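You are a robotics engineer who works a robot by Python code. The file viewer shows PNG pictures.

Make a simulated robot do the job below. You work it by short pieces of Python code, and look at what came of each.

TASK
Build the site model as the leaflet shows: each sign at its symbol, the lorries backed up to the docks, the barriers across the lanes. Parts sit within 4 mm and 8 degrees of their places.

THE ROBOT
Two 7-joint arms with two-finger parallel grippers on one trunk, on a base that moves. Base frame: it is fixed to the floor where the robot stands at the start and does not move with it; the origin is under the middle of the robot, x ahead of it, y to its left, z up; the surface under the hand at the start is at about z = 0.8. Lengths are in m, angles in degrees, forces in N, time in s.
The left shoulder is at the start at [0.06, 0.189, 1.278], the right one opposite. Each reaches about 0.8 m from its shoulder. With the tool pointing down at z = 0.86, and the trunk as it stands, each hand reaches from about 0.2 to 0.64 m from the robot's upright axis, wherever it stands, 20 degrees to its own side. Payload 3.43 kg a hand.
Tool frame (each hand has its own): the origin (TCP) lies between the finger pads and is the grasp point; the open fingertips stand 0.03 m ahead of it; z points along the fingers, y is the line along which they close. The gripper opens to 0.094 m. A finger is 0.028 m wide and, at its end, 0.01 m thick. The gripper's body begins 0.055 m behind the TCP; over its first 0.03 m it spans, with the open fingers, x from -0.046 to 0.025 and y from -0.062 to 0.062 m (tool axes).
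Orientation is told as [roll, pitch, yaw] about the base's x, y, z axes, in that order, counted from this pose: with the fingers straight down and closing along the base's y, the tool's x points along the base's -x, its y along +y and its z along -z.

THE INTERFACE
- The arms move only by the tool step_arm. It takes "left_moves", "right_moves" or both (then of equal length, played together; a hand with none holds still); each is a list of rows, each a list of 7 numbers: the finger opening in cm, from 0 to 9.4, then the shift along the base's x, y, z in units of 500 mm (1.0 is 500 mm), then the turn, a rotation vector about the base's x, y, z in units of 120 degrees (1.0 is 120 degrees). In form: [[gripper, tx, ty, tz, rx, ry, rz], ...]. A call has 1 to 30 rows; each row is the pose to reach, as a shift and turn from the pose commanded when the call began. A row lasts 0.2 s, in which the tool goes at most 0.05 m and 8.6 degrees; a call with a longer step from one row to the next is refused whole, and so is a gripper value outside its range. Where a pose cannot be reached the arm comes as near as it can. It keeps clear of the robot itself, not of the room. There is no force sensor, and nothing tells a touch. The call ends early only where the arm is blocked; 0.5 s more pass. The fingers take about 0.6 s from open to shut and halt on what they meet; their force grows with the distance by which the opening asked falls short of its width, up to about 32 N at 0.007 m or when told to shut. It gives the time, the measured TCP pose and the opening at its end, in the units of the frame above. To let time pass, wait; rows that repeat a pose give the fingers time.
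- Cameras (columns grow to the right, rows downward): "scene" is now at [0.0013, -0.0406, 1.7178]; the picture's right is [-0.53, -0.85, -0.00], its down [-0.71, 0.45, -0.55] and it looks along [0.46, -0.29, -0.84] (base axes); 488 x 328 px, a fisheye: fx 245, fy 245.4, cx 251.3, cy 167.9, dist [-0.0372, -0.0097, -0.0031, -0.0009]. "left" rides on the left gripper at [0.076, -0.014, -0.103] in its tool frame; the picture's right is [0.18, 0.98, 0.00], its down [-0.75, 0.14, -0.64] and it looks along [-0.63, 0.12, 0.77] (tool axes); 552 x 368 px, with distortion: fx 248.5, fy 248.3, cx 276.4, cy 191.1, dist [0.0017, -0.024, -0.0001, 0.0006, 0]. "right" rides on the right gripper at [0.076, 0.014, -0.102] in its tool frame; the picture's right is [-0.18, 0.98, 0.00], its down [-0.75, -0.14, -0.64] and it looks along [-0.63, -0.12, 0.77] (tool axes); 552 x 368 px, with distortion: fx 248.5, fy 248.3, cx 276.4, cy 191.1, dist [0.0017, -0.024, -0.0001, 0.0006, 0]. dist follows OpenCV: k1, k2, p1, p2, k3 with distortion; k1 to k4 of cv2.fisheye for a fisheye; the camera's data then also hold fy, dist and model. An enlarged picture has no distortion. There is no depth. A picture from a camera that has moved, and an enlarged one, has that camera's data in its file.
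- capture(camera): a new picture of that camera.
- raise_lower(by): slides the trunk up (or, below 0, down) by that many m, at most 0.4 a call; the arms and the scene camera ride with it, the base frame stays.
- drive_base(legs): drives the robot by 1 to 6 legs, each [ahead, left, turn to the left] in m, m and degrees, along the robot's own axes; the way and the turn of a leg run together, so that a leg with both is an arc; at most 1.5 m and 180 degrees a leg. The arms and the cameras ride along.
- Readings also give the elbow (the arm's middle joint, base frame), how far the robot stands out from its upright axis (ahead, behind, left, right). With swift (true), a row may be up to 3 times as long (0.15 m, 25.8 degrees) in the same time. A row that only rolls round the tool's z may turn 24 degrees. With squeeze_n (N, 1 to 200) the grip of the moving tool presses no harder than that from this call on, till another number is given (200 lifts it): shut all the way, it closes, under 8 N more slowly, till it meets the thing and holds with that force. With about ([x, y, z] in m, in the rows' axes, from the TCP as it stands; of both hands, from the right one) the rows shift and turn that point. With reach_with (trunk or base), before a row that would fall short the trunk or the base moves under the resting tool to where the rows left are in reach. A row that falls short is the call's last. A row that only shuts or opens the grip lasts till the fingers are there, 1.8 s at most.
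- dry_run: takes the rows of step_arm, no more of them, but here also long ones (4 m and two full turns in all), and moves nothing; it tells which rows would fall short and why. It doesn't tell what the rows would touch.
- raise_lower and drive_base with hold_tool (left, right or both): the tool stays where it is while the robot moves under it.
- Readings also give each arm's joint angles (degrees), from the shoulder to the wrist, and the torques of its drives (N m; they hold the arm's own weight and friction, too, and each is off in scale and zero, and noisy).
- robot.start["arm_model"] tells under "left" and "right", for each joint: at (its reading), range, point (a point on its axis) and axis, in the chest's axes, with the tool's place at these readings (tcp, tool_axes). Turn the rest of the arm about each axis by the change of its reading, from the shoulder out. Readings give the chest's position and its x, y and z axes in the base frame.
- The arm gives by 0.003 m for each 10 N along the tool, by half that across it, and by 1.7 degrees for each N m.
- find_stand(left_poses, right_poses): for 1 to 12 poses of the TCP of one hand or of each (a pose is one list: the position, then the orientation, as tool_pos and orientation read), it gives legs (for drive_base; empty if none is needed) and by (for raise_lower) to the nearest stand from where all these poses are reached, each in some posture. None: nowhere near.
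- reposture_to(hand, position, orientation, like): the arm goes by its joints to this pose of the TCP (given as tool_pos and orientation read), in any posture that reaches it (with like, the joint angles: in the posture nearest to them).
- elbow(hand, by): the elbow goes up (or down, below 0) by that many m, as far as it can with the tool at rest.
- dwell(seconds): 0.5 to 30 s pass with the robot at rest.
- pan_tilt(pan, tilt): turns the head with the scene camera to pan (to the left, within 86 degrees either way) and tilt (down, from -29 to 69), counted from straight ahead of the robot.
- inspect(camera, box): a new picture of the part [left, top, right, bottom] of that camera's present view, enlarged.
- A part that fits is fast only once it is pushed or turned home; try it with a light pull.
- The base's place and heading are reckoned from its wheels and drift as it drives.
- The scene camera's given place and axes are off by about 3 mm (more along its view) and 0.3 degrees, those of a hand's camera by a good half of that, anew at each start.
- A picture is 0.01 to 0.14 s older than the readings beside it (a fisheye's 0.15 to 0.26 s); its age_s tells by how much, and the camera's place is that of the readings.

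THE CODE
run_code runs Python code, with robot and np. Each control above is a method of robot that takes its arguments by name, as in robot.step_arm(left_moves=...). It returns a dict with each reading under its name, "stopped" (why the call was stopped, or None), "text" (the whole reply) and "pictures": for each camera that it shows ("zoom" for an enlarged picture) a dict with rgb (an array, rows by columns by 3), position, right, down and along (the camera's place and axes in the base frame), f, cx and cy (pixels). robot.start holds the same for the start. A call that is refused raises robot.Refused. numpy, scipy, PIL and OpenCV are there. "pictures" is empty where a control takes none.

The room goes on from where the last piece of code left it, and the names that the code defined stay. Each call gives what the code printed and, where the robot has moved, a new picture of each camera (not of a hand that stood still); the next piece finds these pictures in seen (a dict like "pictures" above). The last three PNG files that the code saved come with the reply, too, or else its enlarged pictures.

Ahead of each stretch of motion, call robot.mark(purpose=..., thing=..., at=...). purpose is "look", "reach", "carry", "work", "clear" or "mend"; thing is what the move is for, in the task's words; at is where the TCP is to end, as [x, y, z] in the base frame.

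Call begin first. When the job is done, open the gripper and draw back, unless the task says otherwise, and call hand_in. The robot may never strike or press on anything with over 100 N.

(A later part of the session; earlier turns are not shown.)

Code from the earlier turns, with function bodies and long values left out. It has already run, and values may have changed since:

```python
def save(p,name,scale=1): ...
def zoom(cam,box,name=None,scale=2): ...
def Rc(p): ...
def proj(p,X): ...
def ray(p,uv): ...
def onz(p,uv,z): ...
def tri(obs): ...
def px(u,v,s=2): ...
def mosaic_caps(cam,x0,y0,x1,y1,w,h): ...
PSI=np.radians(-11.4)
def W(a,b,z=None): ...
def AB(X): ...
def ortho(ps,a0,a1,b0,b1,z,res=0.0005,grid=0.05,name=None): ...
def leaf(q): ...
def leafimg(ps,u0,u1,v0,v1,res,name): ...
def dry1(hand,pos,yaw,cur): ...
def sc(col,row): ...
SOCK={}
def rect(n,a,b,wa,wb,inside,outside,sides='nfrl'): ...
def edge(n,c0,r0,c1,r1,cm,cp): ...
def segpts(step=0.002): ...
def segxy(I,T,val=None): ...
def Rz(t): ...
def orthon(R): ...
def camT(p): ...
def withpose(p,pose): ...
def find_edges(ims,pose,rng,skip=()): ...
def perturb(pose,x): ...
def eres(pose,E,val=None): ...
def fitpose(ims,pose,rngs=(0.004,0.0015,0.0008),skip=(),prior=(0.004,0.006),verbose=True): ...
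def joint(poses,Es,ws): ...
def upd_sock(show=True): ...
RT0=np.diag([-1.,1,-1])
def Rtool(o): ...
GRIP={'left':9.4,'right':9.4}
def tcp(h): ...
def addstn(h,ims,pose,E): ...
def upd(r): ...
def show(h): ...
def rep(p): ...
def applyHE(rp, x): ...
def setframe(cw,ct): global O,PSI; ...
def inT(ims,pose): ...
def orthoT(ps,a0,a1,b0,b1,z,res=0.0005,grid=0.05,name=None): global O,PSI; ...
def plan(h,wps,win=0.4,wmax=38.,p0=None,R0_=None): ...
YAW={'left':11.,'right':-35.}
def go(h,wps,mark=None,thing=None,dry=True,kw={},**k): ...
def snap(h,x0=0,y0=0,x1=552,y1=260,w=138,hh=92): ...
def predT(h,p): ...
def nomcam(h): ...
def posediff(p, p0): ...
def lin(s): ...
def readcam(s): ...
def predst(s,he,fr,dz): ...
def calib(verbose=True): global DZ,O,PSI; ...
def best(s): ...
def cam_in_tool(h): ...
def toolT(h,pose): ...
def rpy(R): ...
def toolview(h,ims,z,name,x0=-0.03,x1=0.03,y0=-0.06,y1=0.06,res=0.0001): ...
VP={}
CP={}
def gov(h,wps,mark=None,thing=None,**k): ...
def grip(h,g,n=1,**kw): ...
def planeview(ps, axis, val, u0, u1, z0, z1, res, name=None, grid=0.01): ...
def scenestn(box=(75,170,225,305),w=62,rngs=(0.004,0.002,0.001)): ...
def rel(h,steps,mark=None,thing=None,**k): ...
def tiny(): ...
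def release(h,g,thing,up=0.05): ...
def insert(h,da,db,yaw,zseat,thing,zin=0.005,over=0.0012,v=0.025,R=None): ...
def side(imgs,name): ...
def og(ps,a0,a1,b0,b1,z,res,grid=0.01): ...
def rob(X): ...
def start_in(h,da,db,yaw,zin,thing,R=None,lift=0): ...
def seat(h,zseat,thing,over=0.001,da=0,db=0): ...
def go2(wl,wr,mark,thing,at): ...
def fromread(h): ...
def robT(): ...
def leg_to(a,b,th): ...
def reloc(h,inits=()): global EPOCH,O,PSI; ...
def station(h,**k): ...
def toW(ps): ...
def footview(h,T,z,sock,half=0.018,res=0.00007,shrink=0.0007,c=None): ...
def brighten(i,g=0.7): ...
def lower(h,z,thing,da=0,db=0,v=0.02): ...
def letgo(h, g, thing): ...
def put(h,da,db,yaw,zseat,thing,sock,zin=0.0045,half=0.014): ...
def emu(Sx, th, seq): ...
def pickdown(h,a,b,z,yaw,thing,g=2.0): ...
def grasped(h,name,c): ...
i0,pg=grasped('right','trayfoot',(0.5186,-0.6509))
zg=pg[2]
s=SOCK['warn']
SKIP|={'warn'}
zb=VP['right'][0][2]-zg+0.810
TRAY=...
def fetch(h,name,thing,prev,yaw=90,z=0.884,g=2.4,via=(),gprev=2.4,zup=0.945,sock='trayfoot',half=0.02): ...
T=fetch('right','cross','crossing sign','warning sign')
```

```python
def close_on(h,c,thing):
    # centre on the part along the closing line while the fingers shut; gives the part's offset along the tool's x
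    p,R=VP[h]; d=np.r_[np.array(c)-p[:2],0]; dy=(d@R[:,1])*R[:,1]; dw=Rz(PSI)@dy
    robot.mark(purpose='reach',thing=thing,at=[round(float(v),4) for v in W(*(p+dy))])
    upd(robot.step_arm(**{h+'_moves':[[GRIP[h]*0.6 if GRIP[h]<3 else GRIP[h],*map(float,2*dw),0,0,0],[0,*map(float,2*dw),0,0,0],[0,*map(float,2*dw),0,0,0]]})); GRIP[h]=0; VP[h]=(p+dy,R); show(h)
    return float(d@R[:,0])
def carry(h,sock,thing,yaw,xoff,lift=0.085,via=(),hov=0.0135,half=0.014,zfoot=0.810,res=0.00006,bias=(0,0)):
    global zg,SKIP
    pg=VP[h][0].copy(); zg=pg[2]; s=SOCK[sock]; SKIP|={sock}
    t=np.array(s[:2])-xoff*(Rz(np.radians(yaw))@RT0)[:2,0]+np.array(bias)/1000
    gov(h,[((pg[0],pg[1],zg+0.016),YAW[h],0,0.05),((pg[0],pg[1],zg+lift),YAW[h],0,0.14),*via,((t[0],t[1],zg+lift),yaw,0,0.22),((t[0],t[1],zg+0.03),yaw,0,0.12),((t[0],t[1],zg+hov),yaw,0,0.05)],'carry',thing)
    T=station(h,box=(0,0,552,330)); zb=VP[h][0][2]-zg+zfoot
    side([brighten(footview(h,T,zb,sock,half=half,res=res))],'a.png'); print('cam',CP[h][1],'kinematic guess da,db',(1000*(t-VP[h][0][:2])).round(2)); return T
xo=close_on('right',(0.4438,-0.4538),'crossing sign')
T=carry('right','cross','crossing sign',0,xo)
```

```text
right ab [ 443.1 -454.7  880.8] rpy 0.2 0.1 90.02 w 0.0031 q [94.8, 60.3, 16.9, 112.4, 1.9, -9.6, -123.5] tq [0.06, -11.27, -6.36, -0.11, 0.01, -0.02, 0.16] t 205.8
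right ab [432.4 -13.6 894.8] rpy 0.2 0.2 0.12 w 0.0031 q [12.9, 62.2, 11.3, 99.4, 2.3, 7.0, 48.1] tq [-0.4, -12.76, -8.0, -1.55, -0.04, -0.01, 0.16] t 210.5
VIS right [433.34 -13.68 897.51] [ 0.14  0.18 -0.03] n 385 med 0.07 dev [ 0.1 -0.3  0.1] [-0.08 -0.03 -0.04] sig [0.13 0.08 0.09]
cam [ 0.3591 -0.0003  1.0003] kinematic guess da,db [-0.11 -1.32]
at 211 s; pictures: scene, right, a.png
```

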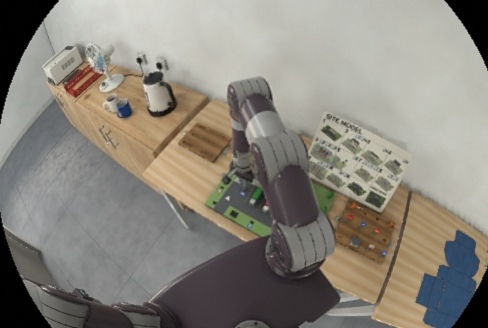

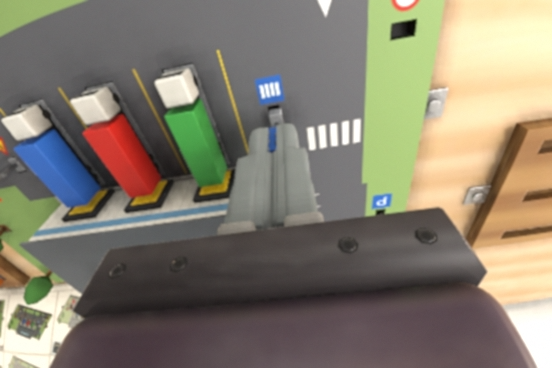

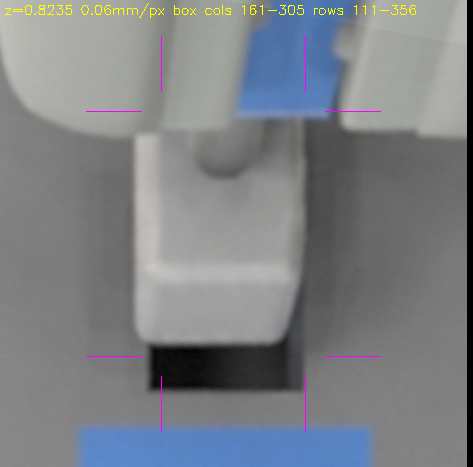

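```python
T=put('right',-0.7,-1.3,0,zg,'crossing sign','cross')
```

```text
right ab [433.8 -15.9 885.1] rpy 0.1 0.2 0.1 w 0.0031 q [13.0, 63.7, 11.7, 98.2, 2.5, 6.4, 47.8] tq [-0.07, -12.5, -8.28, -1.92, 0.02, -0.06, 0.11] t 212.1
VIS right [433.   -15.28 887.69] [ 0.1   0.27 -0.01] n 345 med 0.04 dev [-0.1  0.1  0. ] [ 0.02  0.09 -0.01] sig [0.16 0.1  0.1 ]
actual-asked mm [ 0.36 -0.3  -0.81]
right ab [433.4 -16.9 880.5] rpy 0.2 0.1 0.1 w 0.0031 q [12.9, 64.5, 11.8, 97.7, 2.4, 5.9, 48.0] tq [-0.12, -12.22, -7.39, -1.6, 0.16, 0.06, 0.07] t 213.0
VIS right [432.46 -15.4  882.82] [0.17 0.18 0.  ] n 329 med 0.04 dev [-0.3  0.3 -0.2] [ 0.01  0.09 -0.02] sig [0.16 0.1  0.1 ]
actual-asked mm [-0.18 -0.42  0.02]
above seat by -1.2
at 213 s; pictures: scene, right, a.png
```

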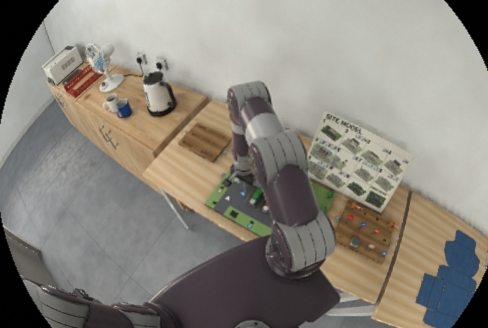

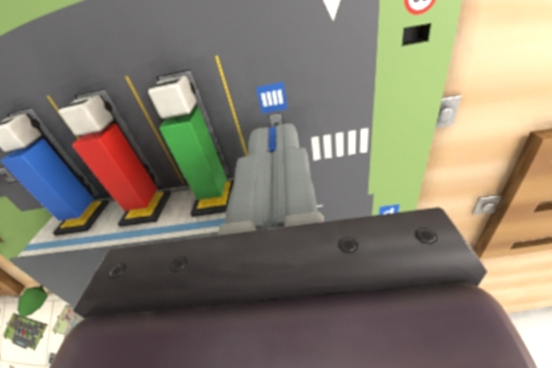

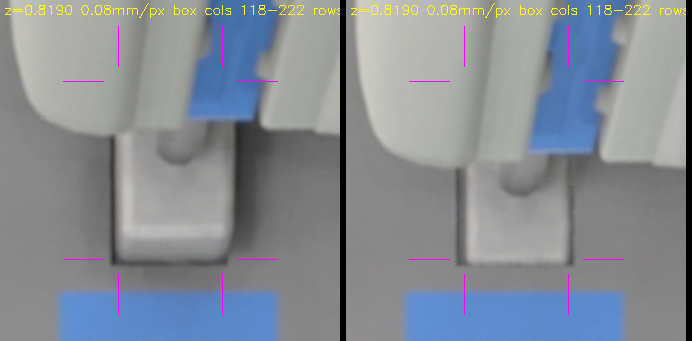

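```python
T=fetch('right','P','parking sign','crossing sign',zup=0.95)
```

```text
right ab [432.9 -15.1 879.7] rpy 0.1 0.1 0.1 w 0.0244 q [12.8, 64.6, 11.8, 97.6, 1.9, 6.0, 48.5] tq [-0.47, -12.13, -8.21, -1.93, -0.05, 0.02, 0.19] t 213.9
right ab [ 521.1 -519.   881.9] rpy -0.2 0.2 90.1 w 0.0244 q [97.3, 72.4, -4.0, 102.5, -0.1, 9.0, -124.0] tq [-0.09, -13.0, -8.46, -2.29, -0.05, 0.04, 0.16] t 219.1
VIS right [ 521.19 -519.64  883.67] [-0.16  0.09 90.  ] n 30 med 0.05 dev [ 0.5 -0.3 -0.2] [ 0.02  0.04 -0.06] sig [0.48 0.41 0.5 ]
at 219 s; pictures: scene, right, a.png
```

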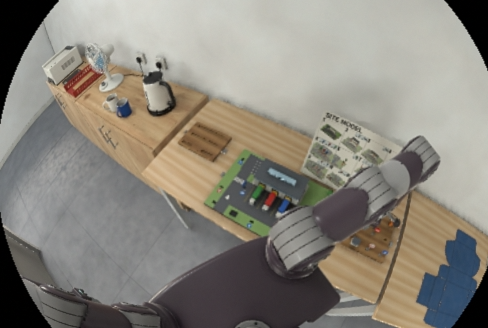

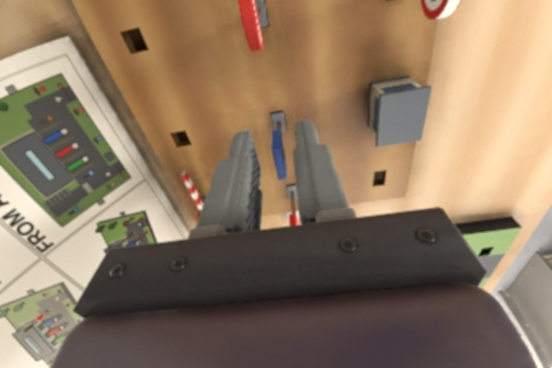

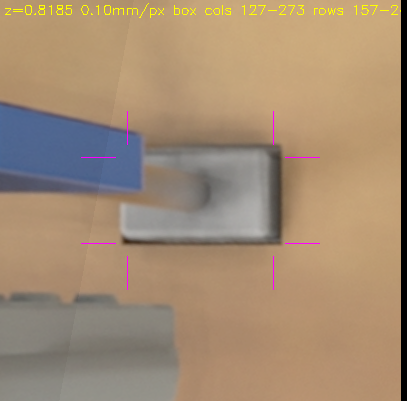

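```python
xo=close_on('right',(0.5197,-0.5188),'parking sign')
T=carry('right','P','parking sign',0,xo,lift=0.105)
```

```text
right ab [ 518.9 -521.   880.1] rpy -0.2 0.2 90.11 w 0.0032 q [97.5, 72.3, -3.9, 102.7, 0.0, 8.8, -124.3] tq [-0.34, -12.85, -8.57, -2.47, -0.1, -0.01, 0.17] t 219.8
right ab [556.4  72.6 895.9] rpy 0.2 0.2 0.11 w 0.0032 q [17.3, 84.3, -7.3, 64.3, 0.6, 38.6, 45.3] tq [-0.12, -15.35, -11.0, -5.62, 0.06, 0.09, 0.11] t 226.0
VIS right [556.45  72.17 897.54] [0.15 0.23 0.12] n 122 med 0.03 dev [ 0.1 -0.5  0.3] [-0.07  0.03  0.02] sig [0.2  0.23 0.16]
cam [0.4822 0.0853 1.0004] kinematic guess da,db [ 1.49 -0.17]
at 226 s; pictures: scene, right, a.png
```

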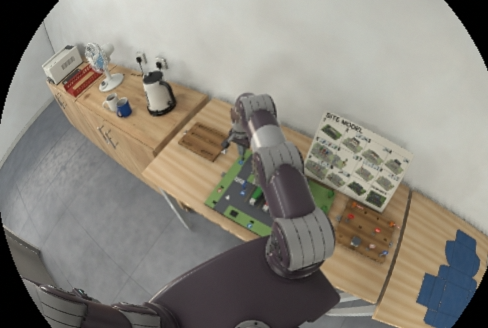

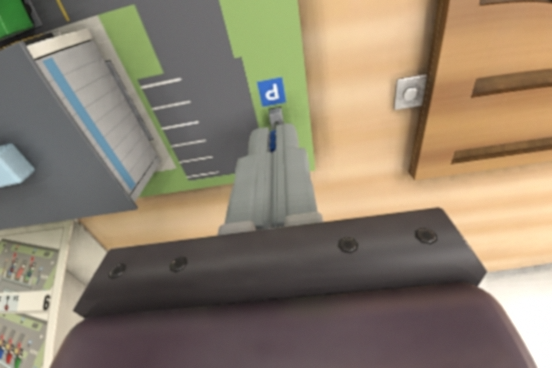

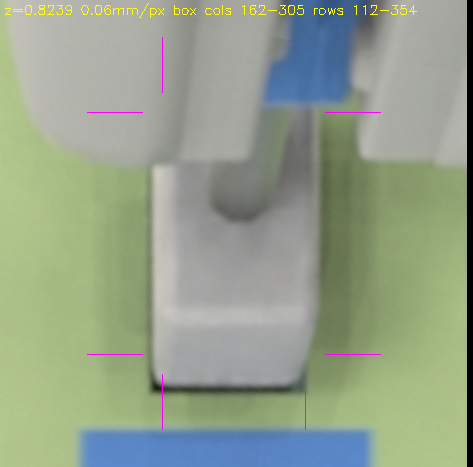

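```python
T=put('right',1.7,-0.3,0,zg-0.0003,'parking sign','P')
```

```text
right ab [557.4  71.6 884.4] rpy 0.2 0.2 0.1 w 0.0032 q [17.5, 86.2, -7.2, 62.4, 0.5, 38.5, 45.2] tq [-0.03, -15.49, -10.54, -5.16, 0.16, 0.05, 0.1] t 227.7
VIS right [557.87  71.5  886.65] [0.18 0.19 0.13] n 126 med 0.03 dev [ 0.5  0.  -0. ] [0.02 0.08 0.02] sig [0.19 0.21 0.15]
actual-asked mm [-0.28 -0.37 -1.22]
right ab [557.1  71.7 881.1] rpy 0.2 0.1 0.1 w 0.0032 q [17.4, 87.0, -7.2, 61.5, 0.4, 38.6, 45.4] tq [-0.71, -14.83, -10.29, -4.61, 0.17, 0.01, 0.16] t 228.6
VIS right [557.79  72.11 883.08] [0.16 0.12 0.12] n 126 med 0.03 dev [0.6 0.2 0.1] [-0.02  0.06  0.07] sig [0.18 0.2  0.15]
actual-asked mm [-0.36  0.24  0.91]
above seat by -0.3
at 229 s; pictures: scene, right, a.png
```

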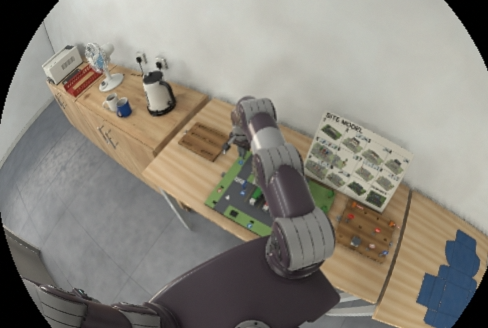

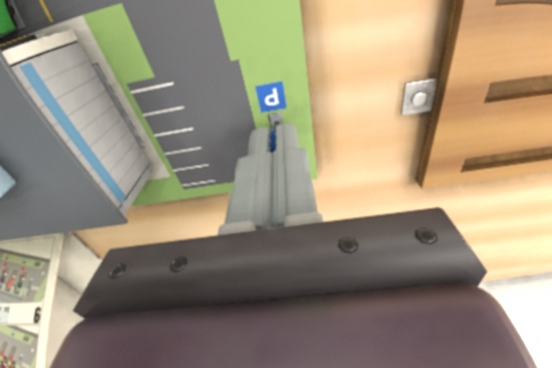

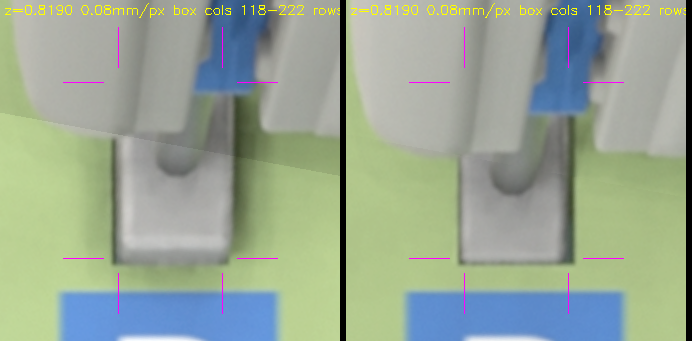

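```python
T=fetch('right','stop','stop sign','parking sign',zup=0.95)
```

```text
right ab [559.   71.8 879.6] rpy 0.1 0.1 0.1 w 0.0245 q [17.4, 87.0, -7.2, 61.6, 0.3, 38.5, 45.5] tq [0.21, -15.69, -10.88, -5.16, 0.14, 0.0, 0.08] t 229.2
right ab [ 519.2 -455.   881.9] rpy 0.1 -0.2 90.1 w 0.0245 q [88.7, 66.7, 5.7, 104.9, 0.2, 2.7, -115.8] tq [-0.55, -12.85, -7.65, -1.52, 0.13, -0.07, 0.14] t 234.5
VIS right [ 517.98 -453.97  883.43] [ 0.02 -0.13 90.02] n 50 med 0.04 dev [-0.6  0.7 -0.6] [-0.03 -0.04 -0.06] sig [0.32 0.28 0.44]
at 234 s; pictures: scene, right, a.png
```

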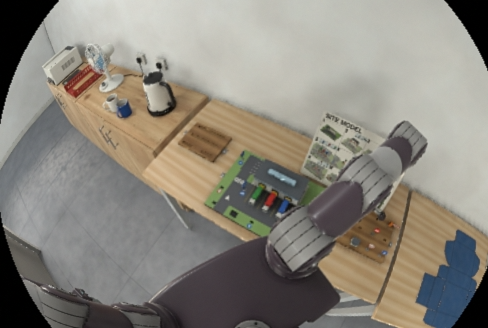

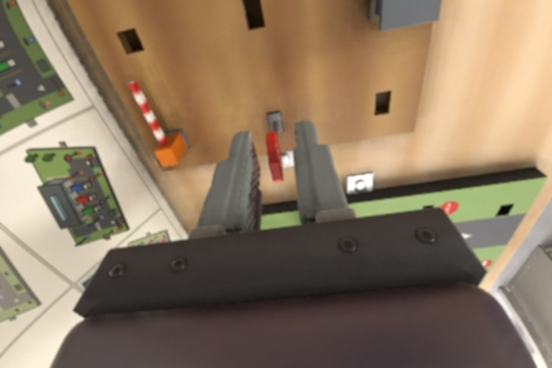

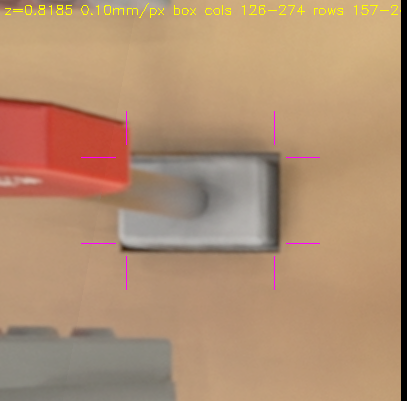

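```python
xo=close_on('right',(0.5189,-0.45295),'stop sign')
T=carry('right','stop','stop sign',90,xo,lift=0.055)
```

```text
right ab [ 519.3 -452.9  881.5] rpy 0.2 -0.2 90.08 w 0.0033 q [88.6, 66.7, 5.6, 104.8, 0.2, 3.0, -115.7] tq [-0.42, -11.81, -8.19, -2.01, -0.04, -0.01, 0.11] t 235.5
right ab [ 393.  -339.4  894. ] rpy 0.1 0.1 90.08 w 0.0033 q [74.4, 57.2, 23.1, 127.5, 0.3, -27.9, -101.5] tq [-0.27, -9.01, -5.23, 2.2, 0.11, 0.05, 0.19] t 238.2
VIS right [ 393.9  -339.88  897.26] [ 0.09  0.1  90.1 ] n 140 med 0.05 dev [0.6 0.2 0.5] [ 0.01 -0.01  0.05] sig [0.14 0.14 0.15]
cam [ 0.3807 -0.4143  1.    ] kinematic guess da,db [ 0.37 -0.8 ]
at 238 s; pictures: scene, right, a.png
```

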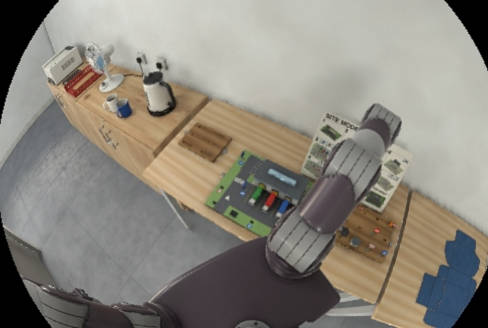

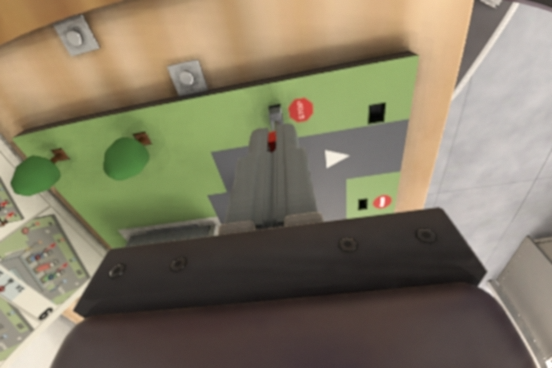

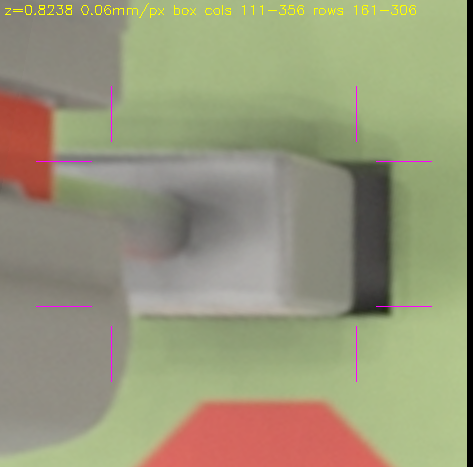

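```python
T=put('right',0.4,-0.35,90,zg,'stop sign','stop')
```

```text
right ab [ 395.3 -340.2  885.3] rpy 0.2 0.1 90.09 w 0.0033 q [74.4, 59.0, 23.4, 125.8, 0.3, -28.1, -101.5] tq [0.04, -9.98, -4.9, 2.05, 0.03, -0.16, 0.12] t 239.6
VIS right [ 394.73 -340.06  887.66] [ 0.12 -0.03 90.06] n 120 med 0.04 dev [ 0.3 -0.5 -0.2] [ 0.11 -0.05 -0.  ] sig [0.21 0.15 0.17]
actual-asked mm [ 0.43  0.17 -0.27]
right ab [ 395.6 -339.1  881.4] rpy 0.2 0.2 90.09 w 0.0033 q [74.3, 59.8, 23.5, 125.0, 0.4, -28.3, -101.5] tq [-0.29, -9.09, -4.64, 1.46, -0.02, -0.22, 0.13] t 240.5
VIS right [ 394.73 -339.89  883.44] [ 0.08  0.04 90.06] n 114 med 0.05 dev [ 0.1 -0.7 -0.3] [ 0.11 -0.12  0.02] sig [0.23 0.15 0.17]
actual-asked mm [0.43 0.34 1.2 ]
above seat by 0.0
at 241 s; pictures: scene, right, a.png
```

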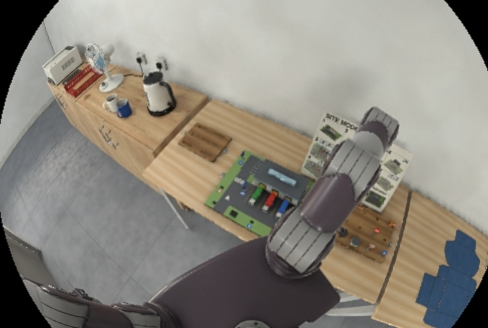

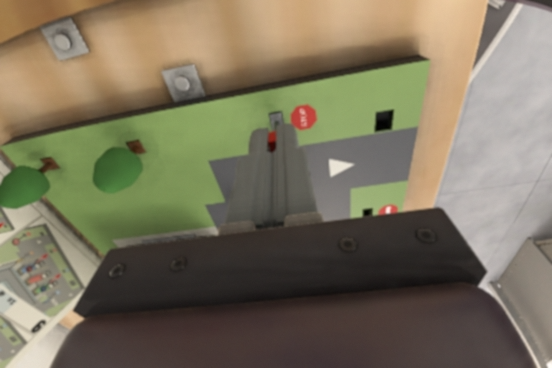

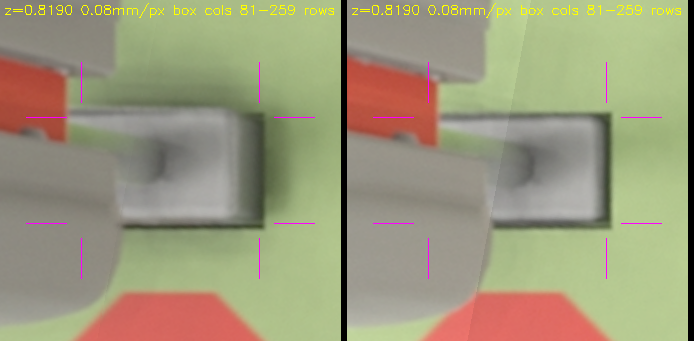

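```python
T=fetch('right','s20','speed limit sign','stop sign')
```

```text
right ab [ 395.2 -340.4  880.8] rpy 0.2 0.2 90.1 w 0.0242 q [74.4, 60.0, 23.6, 124.8, 0.4, -28.4, -101.6] tq [-0.05, -9.84, -4.59, 2.75, -0.01, -0.05, 0.08] t 241.2
right ab [ 446.7 -585.   881.3] rpy 0.2 0.1 90.1 w 0.0242 q [111.9, 66.4, 7.9, 98.4, -1.3, 7.2, -137.5] tq [-0.24, -13.18, -8.43, -1.83, -0.11, -0.06, 0.2] t 244.6
VIS right [ 445.36 -585.1   883.47] [ 0.16  0.09 90.07] n 0 med 0.00 dev [0. 0. 0.] [ 0. -0. -0.] sig [0.7 0.7 0.7]
at 245 s; pictures: scene, right, a.png
```

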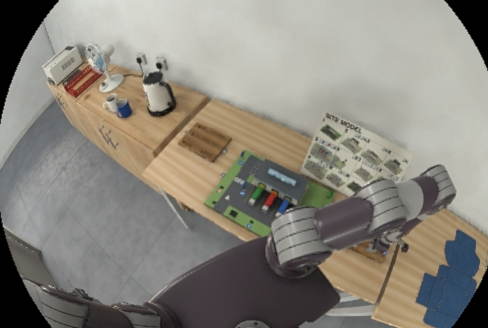

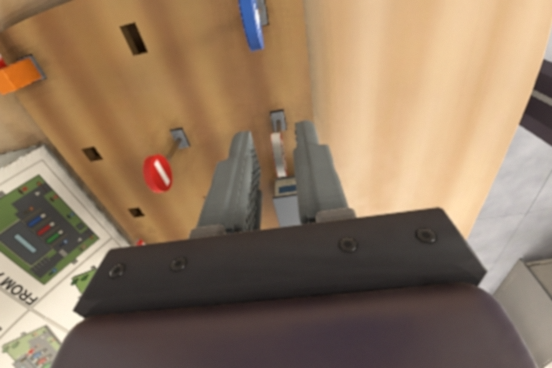

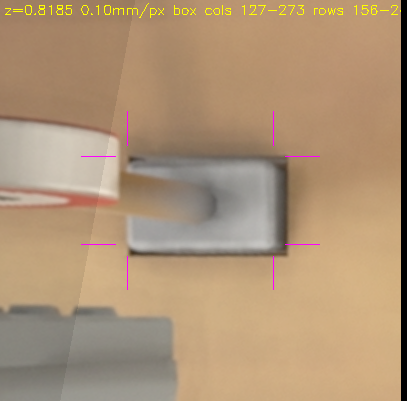

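```python
xo=close_on('right',(0.4436,-0.5855),'speed limit sign')
T=carry('right','s20','speed limit sign',90,xo,lift=0.09,via=[((0.46,-0.22,0.975),90,0,0.22)])
```

```text
right ab [ 444.5 -584.8  881.2] rpy 0.2 0.1 90.1 w 0.0032 q [112.2, 66.2, 8.0, 98.6, -1.2, 7.1, -137.9] tq [-0.17, -12.64, -7.95, -2.21, -0.1, 0.05, 0.16] t 245.3
right ab [394.6  75.1 894.4] rpy 0.2 0.1 90.1 w 0.0031 q [0.9, 65.7, 8.9, 87.7, 0.1, 17.8, -27.9] tq [0.03, -13.34, -9.47, -3.25, -0.03, 0.08, 0.14] t 251.4
VIS right [393.47  74.07 897.32] [ 0.12  0.15 90.08] n 323 med 0.05 dev [-0.3 -0.3  0.5] [-0.03  0.03 -0.03] sig [0.13 0.23 0.15]
cam [ 0.3802 -0.0003  1.0001] kinematic guess da,db [0.53 0.31]
at 251 s; pictures: scene, right, a.png
```

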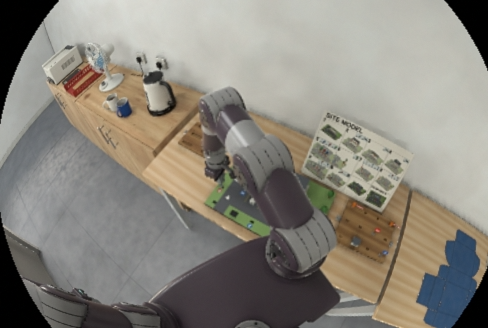

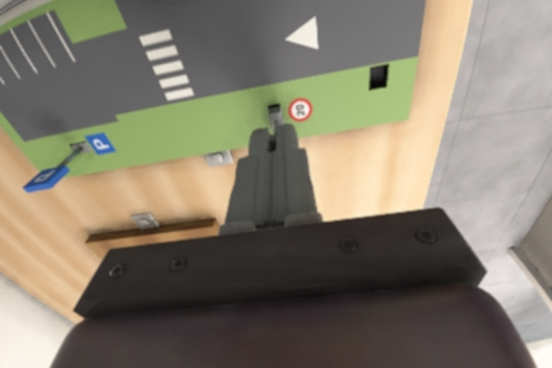

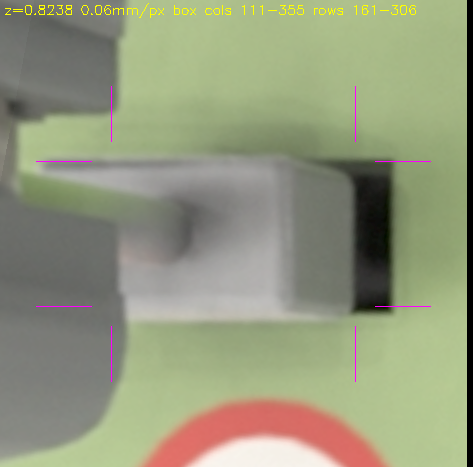

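```python
T=put('right',0.6,0.0,90,zg,'speed limit sign','s20')
```

```text
right ab [396.3  74.1 886.2] rpy 0.1 0.4 90.11 w 0.0031 q [1.0, 67.4, 8.9, 86.1, 0.0, 17.8, -27.9] tq [-0.11, -14.23, -9.72, -3.76, 0.13, -0.26, 0.05] t 252.8
VIS right [394.78  74.14 887.68] [ 0.15  0.31 90.08] n 320 med 0.05 dev [-0.5 -0.2  0.5] [-0.03  0.06 -0.02] sig [0.13 0.22 0.14]
actual-asked mm [ 0.71  0.07 -0.29]
right ab [394.7  74.2 881.1] rpy 0.0 0.3 90.11 w 0.0031 q [1.0, 68.0, 9.1, 85.8, -0.1, 17.3, -27.8] tq [-0.03, -13.03, -8.45, -2.92, -0.07, -0.07, 0.19] t 253.7
VIS right [394.44  73.99 883.6 ] [ 0.06  0.24 90.09] n 313 med 0.04 dev [0.2 0.  0.1] [ 0.02  0.06 -0.02] sig [0.13 0.22 0.14]
actual-asked mm [ 0.36 -0.08  1.33]
above seat by 0.1
at 254 s; pictures: scene, right, a.png
```

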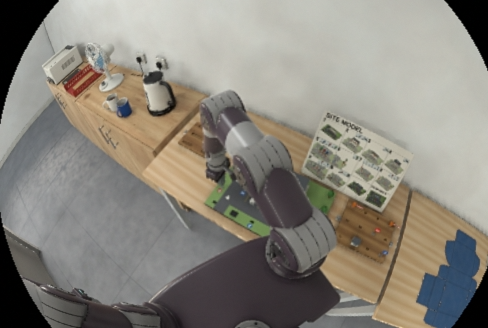

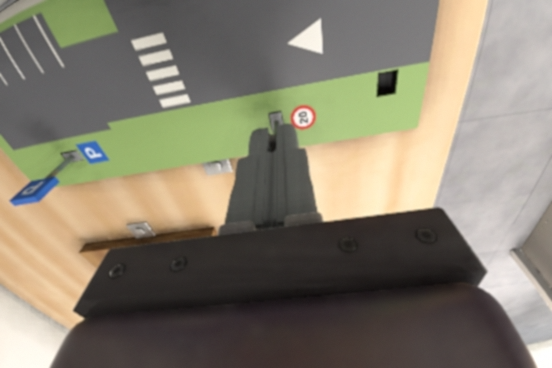

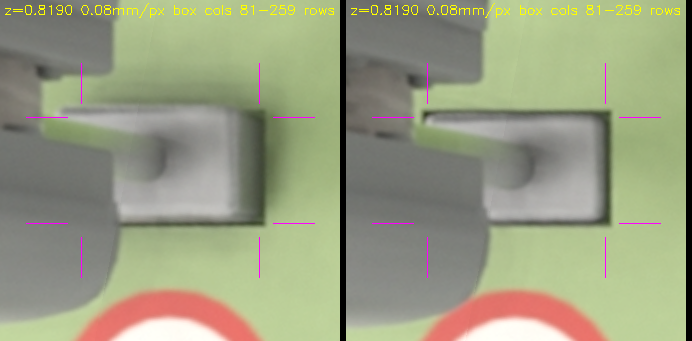

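```python
T=fetch('right','arrow','arrow sign','speed limit sign',via=[((0.46,-0.24,0.955),90,2.4,0.24)])
```

```text
right ab [395.1  74.7 881.2] rpy 0.0 0.4 90.11 w 0.024 q [1.0, 68.2, 9.1, 85.6, -0.2, 17.4, -27.7] tq [-0.15, -14.16, -9.41, -2.66, 0.04, -0.05, 0.06] t 254.3
right ab [ 445.4 -649.9  881.7] rpy 0.0 0.1 90.11 w 0.024 q [117.7, 69.6, 7.3, 85.2, -0.4, 17.7, -144.2] tq [-0.08, -13.22, -9.42, -3.24, -0.01, -0.02, 0.15] t 260.3
VIS right [ 445.97 -650.36  883.55] [-0.    0.17 90.11] n 0 med 0.00 dev [0. 0. 0.] [0. 0. 0.] sig [0.7 0.7 0.7]
at 260 s; pictures: scene, right, a.png
```

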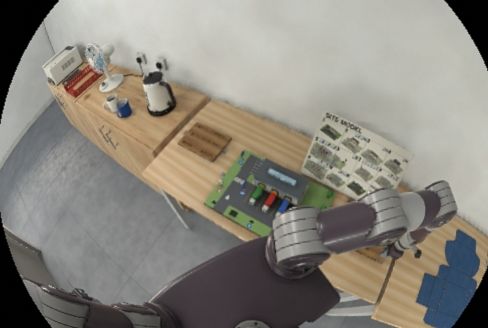

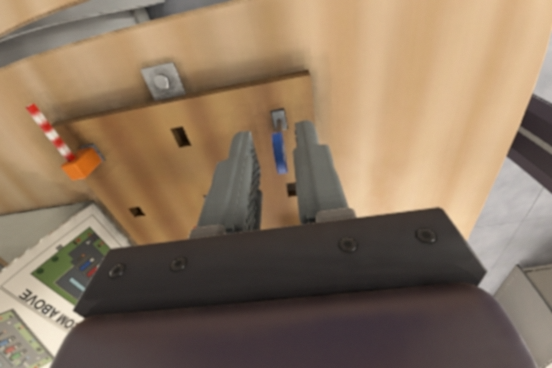

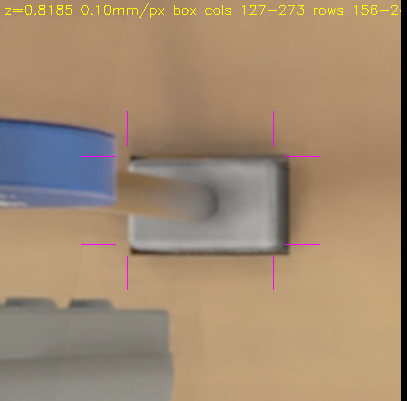

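```python
xo=close_on('right',(0.4437,-0.6512),'arrow sign')
T=carry('right','arrow','arrow sign',90,xo,lift=0.088,via=[((0.40,-0.30,0.972),90,0,0.22)])
```

```text
right ab [ 444.1 -650.7  881.5] rpy 0.0 0.1 90.11 w 0.0032 q [118.0, 69.3, 7.5, 85.7, -0.1, 17.4, -144.8] tq [0.58, -13.83, -8.87, -2.77, 0.01, 0.04, 0.08] t 261.3
right ab [ 325.8 -112.   895.7] rpy 0.0 0.2 90.11 w 0.0031 q [7.5, 49.3, 32.4, 117.1, 0.2, -18.7, -34.5] tq [-0.53, -9.61, -5.53, 1.46, 0.12, 0.06, 0.05] t 267.0
VIS right [ 325.97 -111.59  897.43] [ 0.01  0.28 90.13] n 162 med 0.07 dev [0.6 0.2 0. ] [-0.1   0.01  0.  ] sig [0.12 0.18 0.23]
cam [ 0.3126 -0.1858  1.0003] kinematic guess da,db [ 0.32 -0.44]
at 267 s; pictures: scene, right, a.png
```

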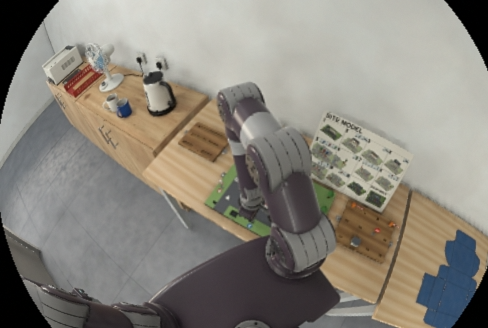

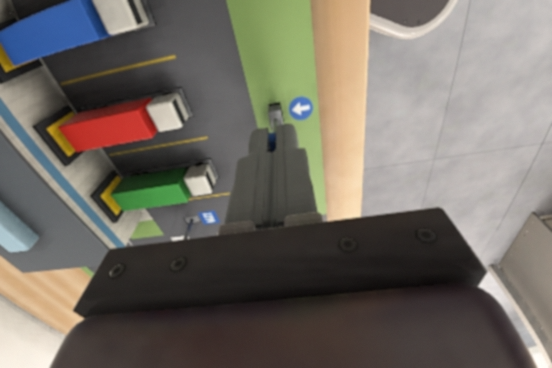

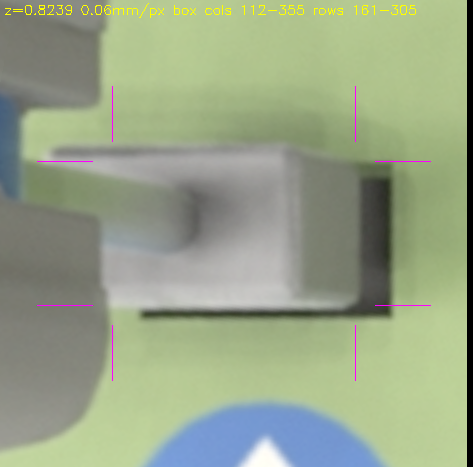

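```python
T=put('right',0.0,0.15,90,zg,'arrow sign','arrow')
```

```text
right ab [ 325.9 -111.8  885.8] rpy 0.1 0.2 90.11 w 0.0032 q [7.5, 51.1, 32.8, 115.5, 0.1, -19.2, -34.5] tq [-0.02, -9.83, -5.52, 1.69, 0.11, 0.04, 0.09] t 268.6
VIS right [ 326.01 -111.96  888.33] [ 0.09  0.16 90.15] n 125 med 0.08 dev [0.2 0.1 0.1] [0.01 0.01 0.05] sig [0.18 0.22 0.25]
actual-asked mm [ 0.04 -0.52  0.28]
right ab [ 326.2 -112.6  880.9] rpy -0.1 0.1 90.11 w 0.0032 q [7.4, 52.0, 33.1, 114.8, 0.4, -19.9, -34.6] tq [-0.51, -8.37, -4.01, 2.0, 0.06, 0.21, 0.05] t 269.7
VIS right [ 325.46 -112.23  883.73] [-0.08  0.08 90.12] n 135 med 0.09 dev [-0.2 -0.  -0.1] [0.   0.02 0.04] sig [0.17 0.21 0.25]
actual-asked mm [-0.51 -0.78  1.38]
above seat by 0.2
at 270 s; pictures: scene, right, a.png
```

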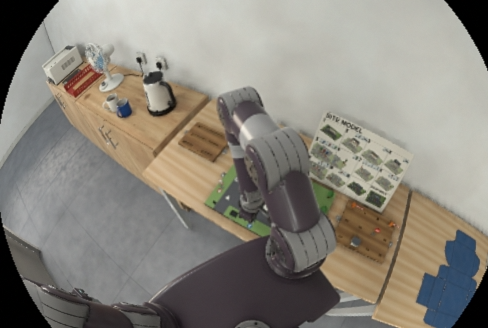

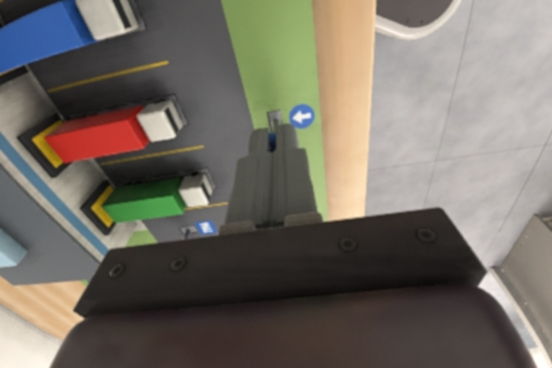

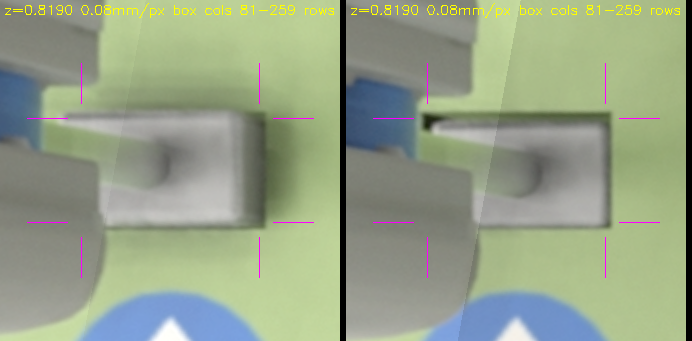

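```python
T=fetch('right','noent','no-entry sign','arrow sign')
```

```text
right ab [ 325.4 -112.6  881.8] rpy -0.1 0.2 90.11 w 0.0245 q [7.3, 52.1, 33.1, 114.8, 0.5, -20.0, -34.6] tq [-0.2, -9.76, -5.94, 1.39, -0.05, 0.1, 0.15] t 270.3
right ab [ 518.3 -586.1  883. ] rpy -0.1 0.1 90.11 w 0.0245 q [104.8, 66.1, 13.9, 81.2, 0.0, 18.5, -131.7] tq [-0.39, -13.48, -9.56, -3.39, -0.08, 0.03, 0.15] t 276.0
VIS right [ 519.08 -585.8   885.46] [-0.15  0.1  90.07] n 1 med 0.39 dev [0. 0. 0.] [0. 0. 0.] sig [0.7 0.7 0.7]
at 276 s; pictures: scene, right, a.png
```

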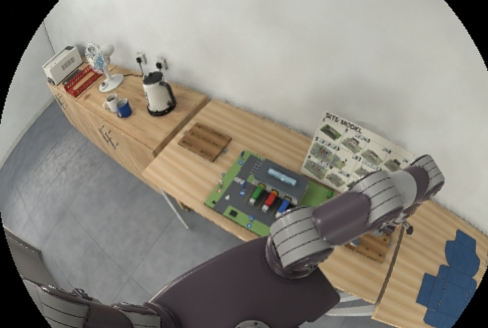

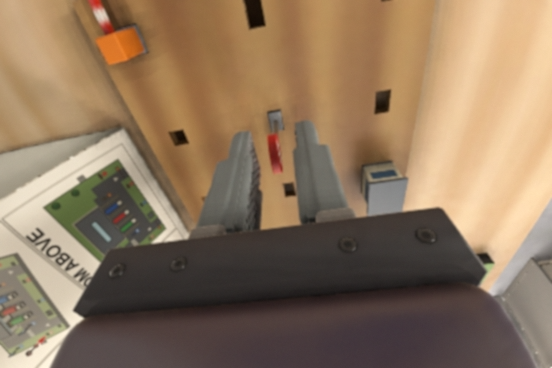

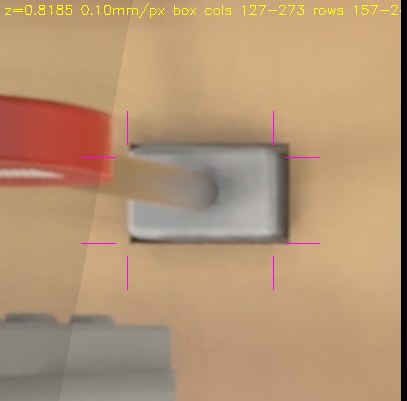

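```python
xo=close_on('right',(0.51985,-0.5855),'no-entry sign')
T=carry('right','noent','no-entry sign',90,xo,lift=0.082)
```

```text
right ab [ 519.3 -584.6  883.3] rpy -0.1 0.0 90.11 w 0.003 q [104.7, 66.2, 13.8, 81.1, 0.1, 18.8, -131.6] tq [-0.11, -13.16, -9.48, -3.43, -0.02, 0.0, 0.15] t 277.0
right ab [ 326.3 -233.1  896.4] rpy -0.1 0.1 90.11 w 0.003 q [35.4, 43.8, 49.9, 120.0, 0.2, -33.8, -62.4] tq [0.44, -7.43, -3.66, 2.74, -0.04, -0.08, 0.11] t 281.9
VIS right [ 326.28 -232.73  898.55] [-0.08  0.07 90.08] n 132 med 0.06 dev [0.6 0.5 0.3] [0.01 0.   0.03] sig [0.23 0.18 0.21]
cam [ 0.3127 -0.3073  1.0012] kinematic guess da,db [ 0.09 -0.34]
at 282 s; pictures: scene, right, a.png
```

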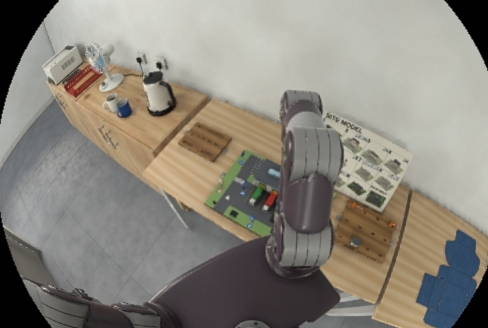

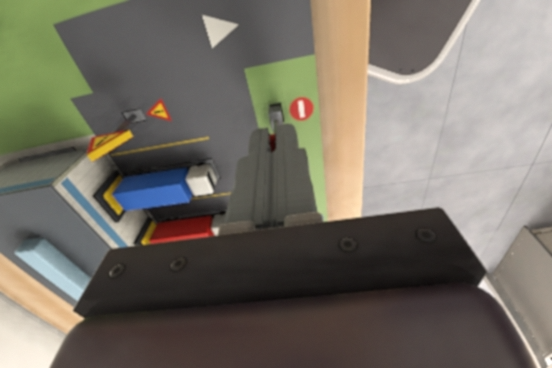

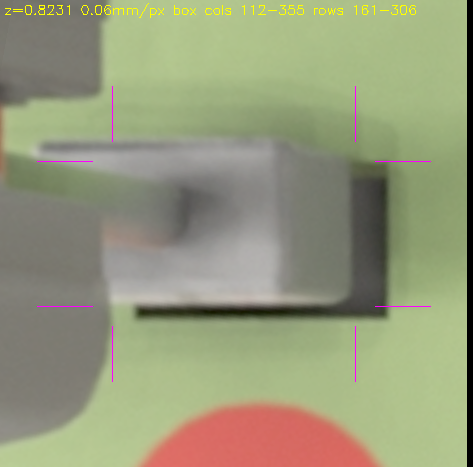

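```python
T=put('right',-0.2,-0.25,90,zg-0.0003,'no-entry sign','noent')
```

```text
right ab [ 325.2 -233.5  887.7] rpy -0.1 0.0 90.11 w 0.003 q [35.5, 45.8, 50.5, 118.1, 0.1, -34.5, -62.5] tq [-0.29, -7.75, -3.61, 3.84, 0.06, -0.03, 0.22] t 283.3
VIS right [ 325.65 -233.36  889.1 ] [-0.09  0.04 90.09] n 131 med 0.06 dev [ 0.6  0.  -0.7] [ 0.01  0.04 -0.  ] sig [0.22 0.17 0.2 ]
actual-asked mm [-0.43 -0.38 -0.56]
right ab [ 325.9 -233.   883. ] rpy -0.1 0.1 90.11 w 0.003 q [35.3, 46.7, 50.6, 117.1, 0.1, -34.5, -62.3] tq [-0.13, -6.83, -3.44, 2.25, 0.14, 0.14, 0.09] t 284.4
VIS right [ 325.5  -232.64  884.89] [-0.11  0.1  90.1 ] n 130 med 0.05 dev [-0.1 -0.2  0.4] [-0.01  0.01  0.02] sig [0.21 0.16 0.2 ]
actual-asked mm [-0.58  0.34  0.93]
above seat by -0.3
at 284 s; pictures: scene, right, a.png
```

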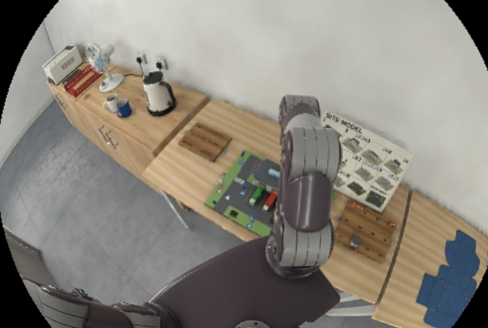

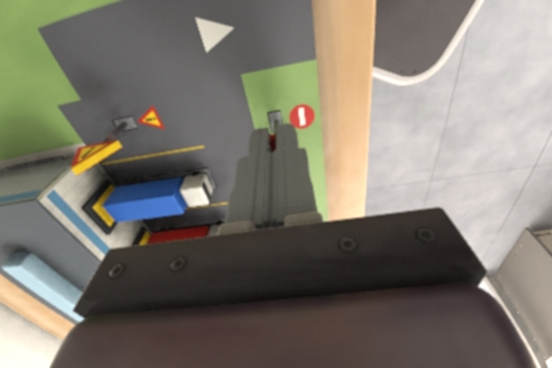

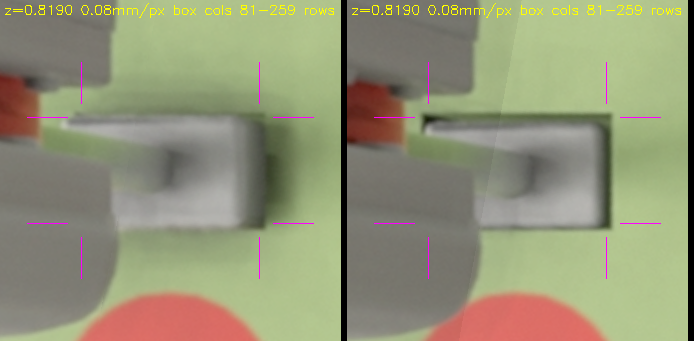

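```python
T=fetch('right','booth','booth','no-entry sign',z=0.858,g=4.6,zup=0.935,sock='booth',half=0.028)
```

```text
right ab [ 325.6 -233.4  880.9] rpy 0.0 0.1 90.11 w 0.0242 q [35.5, 47.0, 50.6, 116.8, 0.1, -34.4, -62.4] tq [-0.03, -8.09, -3.7, 3.26, 0.12, -0.05, 0.13] t 285.0
right ab [ 445.3 -519.6  855.6] rpy 0.0 0.1 90.21 w 0.0451 q [104.7, 56.0, 33.0, 90.3, 3.1, 0.7, -134.9] tq [-0.32, -11.51, -7.31, -1.09, 0.01, -0.01, 0.14] t 289.3
VIS right [ 445.18 -519.86  857.46] [ 0.01  0.02 90.24] n 0 med 0.00 dev [ 0.  0. -0.] [0. 0. 0.] sig [0.7 0.7 0.7]
at 289 s; pictures: scene, right, a.png
```

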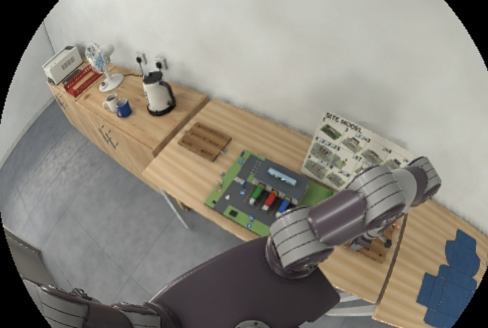

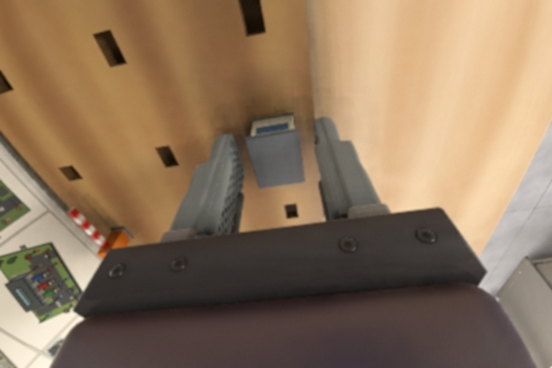

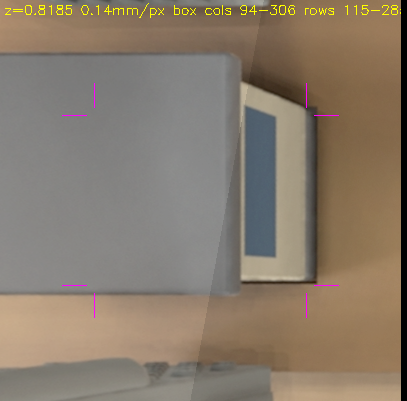

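```python
xo=close_on('right',(0.4449,-0.5200),'booth')
T=carry('right','booth','booth',90,xo,lift=0.088,via=[((0.40,-0.27,0.946),90,0,0.22)],half=0.024,res=0.00009)
```

```text
right ab [ 444.3 -519.2  855. ] rpy 0.0 0.0 90.21 w 0.0268 q [104.8, 55.8, 33.2, 90.4, 3.1, 0.6, -135.0] tq [-0.11, -11.25, -7.61, -1.13, 0.05, -0.03, 0.1] t 290.2
right ab [318.3 -31.7 868.7] rpy 0.0 0.1 90.21 w 0.0267 q [-2.4, 56.8, 26.7, 104.0, -0.2, -7.6, -24.5] tq [-0.03, -11.14, -6.76, 0.12, 0.13, 0.06, 0.05] t 295.6
VIS right [318.81 -31.83 870.88] [-0.01 -0.03 90.35] n 324 med 0.05 dev [ 0.6  0.1 -0.4] [ 0.02 -0.03  0.13] sig [0.1  0.13 0.17]
cam [ 0.3057 -0.1066  0.9734] kinematic guess da,db [ 0.7  -0.92]
at 296 s; pictures: scene, right, a.png
```

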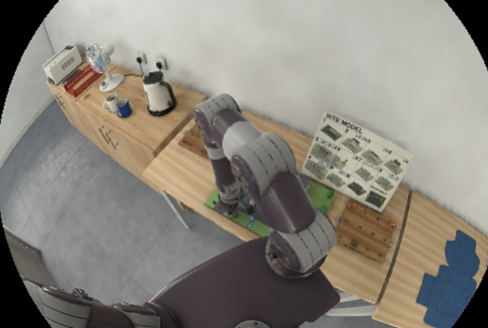

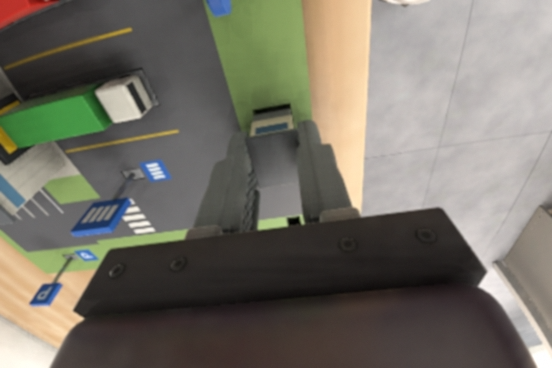

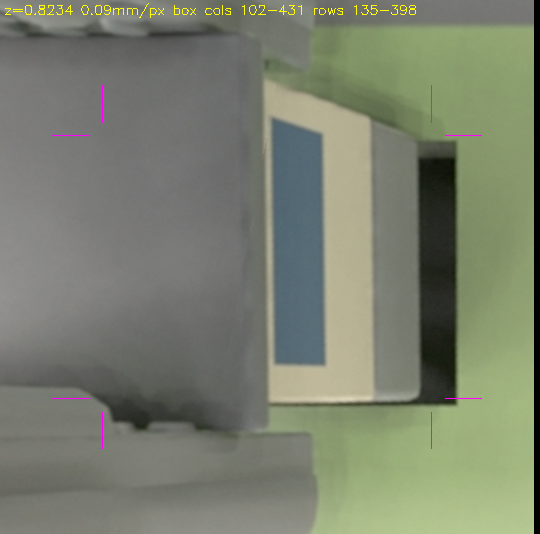

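```python
T=put('right',0.3,-1.0,90,zg-0.0003,'booth','booth',half=0.024)
```

```text
right ab [318.8 -32.2 860. ] rpy 0.0 0.2 90.21 w 0.0267 q [-2.3, 58.4, 26.9, 102.6, -0.1, -7.9, -24.6] tq [0.2, -11.5, -7.42, -0.56, -0.05, -0.16, 0.11] t 296.9
VIS right [318.95 -33.03 862.01] [ 0.06  0.02 90.3 ] n 252 med 0.07 dev [ 0.1 -0.3 -0.1] [0.07 0.11 0.06] sig [0.11 0.16 0.2 ]
actual-asked mm [-0.15 -0.2   0.35]
right ab [319.  -34.5 855.8] rpy 0.1 0.1 90.21 w 0.0267 q [-2.1, 59.3, 27.0, 101.9, -1.2, -8.2, -23.8] tq [0.56, -9.48, -6.24, -0.5, 0.03, -0.03, 0.07] t 298.0
VIS right [319.04 -33.68 857.8 ] [ 0.12 -0.02 90.28] n 207 med 0.08 dev [ 0.5 -0.3  0. ] [0.06 0.01 0.05] sig [0.16 0.17 0.24]
actual-asked mm [-0.06 -0.85  1.84]
above seat by 0.6
at 298 s; pictures: scene, right, a.png
```

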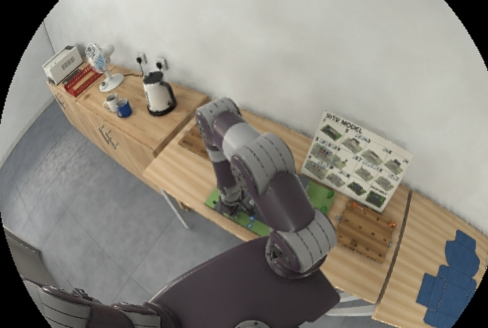

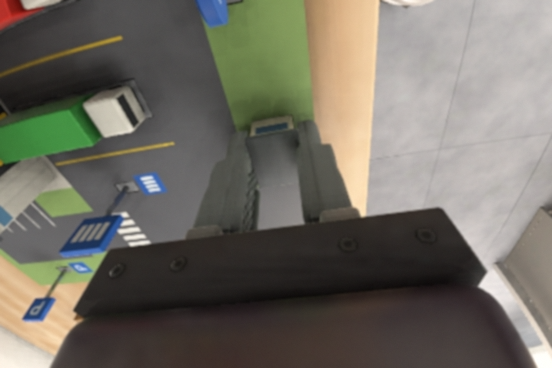

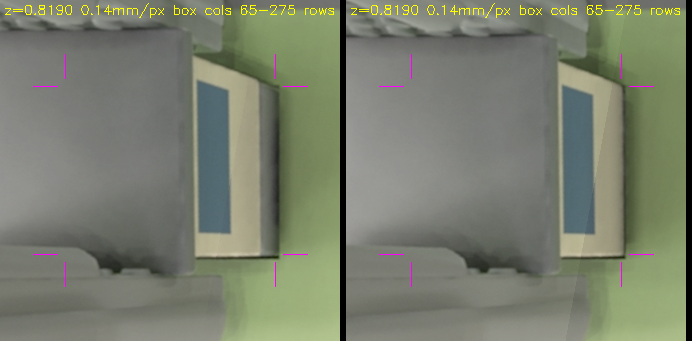

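```python
TRAY['bar1g']=(0.5938,-0.4536+0.004); TRAY['bar2g']=(0.5938,-0.6506+0.004)
T=fetch('right','bar1g','barrier','booth',z=0.858,g=3.0,gprev=4.4,zup=0.94,sock='barL',half=0.02)
```

```text
right ab [317.8 -32.8 856.4] rpy 0.1 0.2 90.21 w 0.0435 q [-2.3, 59.1, 27.0, 102.1, -0.9, -8.2, -23.9] tq [-0.56, -11.16, -6.62, 0.48, 0.13, -0.04, 0.08] t 298.8
right ab [ 593.2 -449.5  856.4] rpy -0.2 0.0 90.51 w 0.0311 q [83.9, 69.8, 15.6, 77.7, 0.4, 16.7, -111.6] tq [-0.55, -13.21, -9.39, -3.49, -0.04, 0.02, 0.15] t 304.3
VIS right [ 593.58 -450.11  857.82] [-0.23 -0.01 90.47] n 52 med 0.03 dev [-0.1  0.1  0.4] [-0.03 -0.   -0.01] sig [0.53 0.23 0.31]
at 304 s; pictures: scene, right, a.png
```

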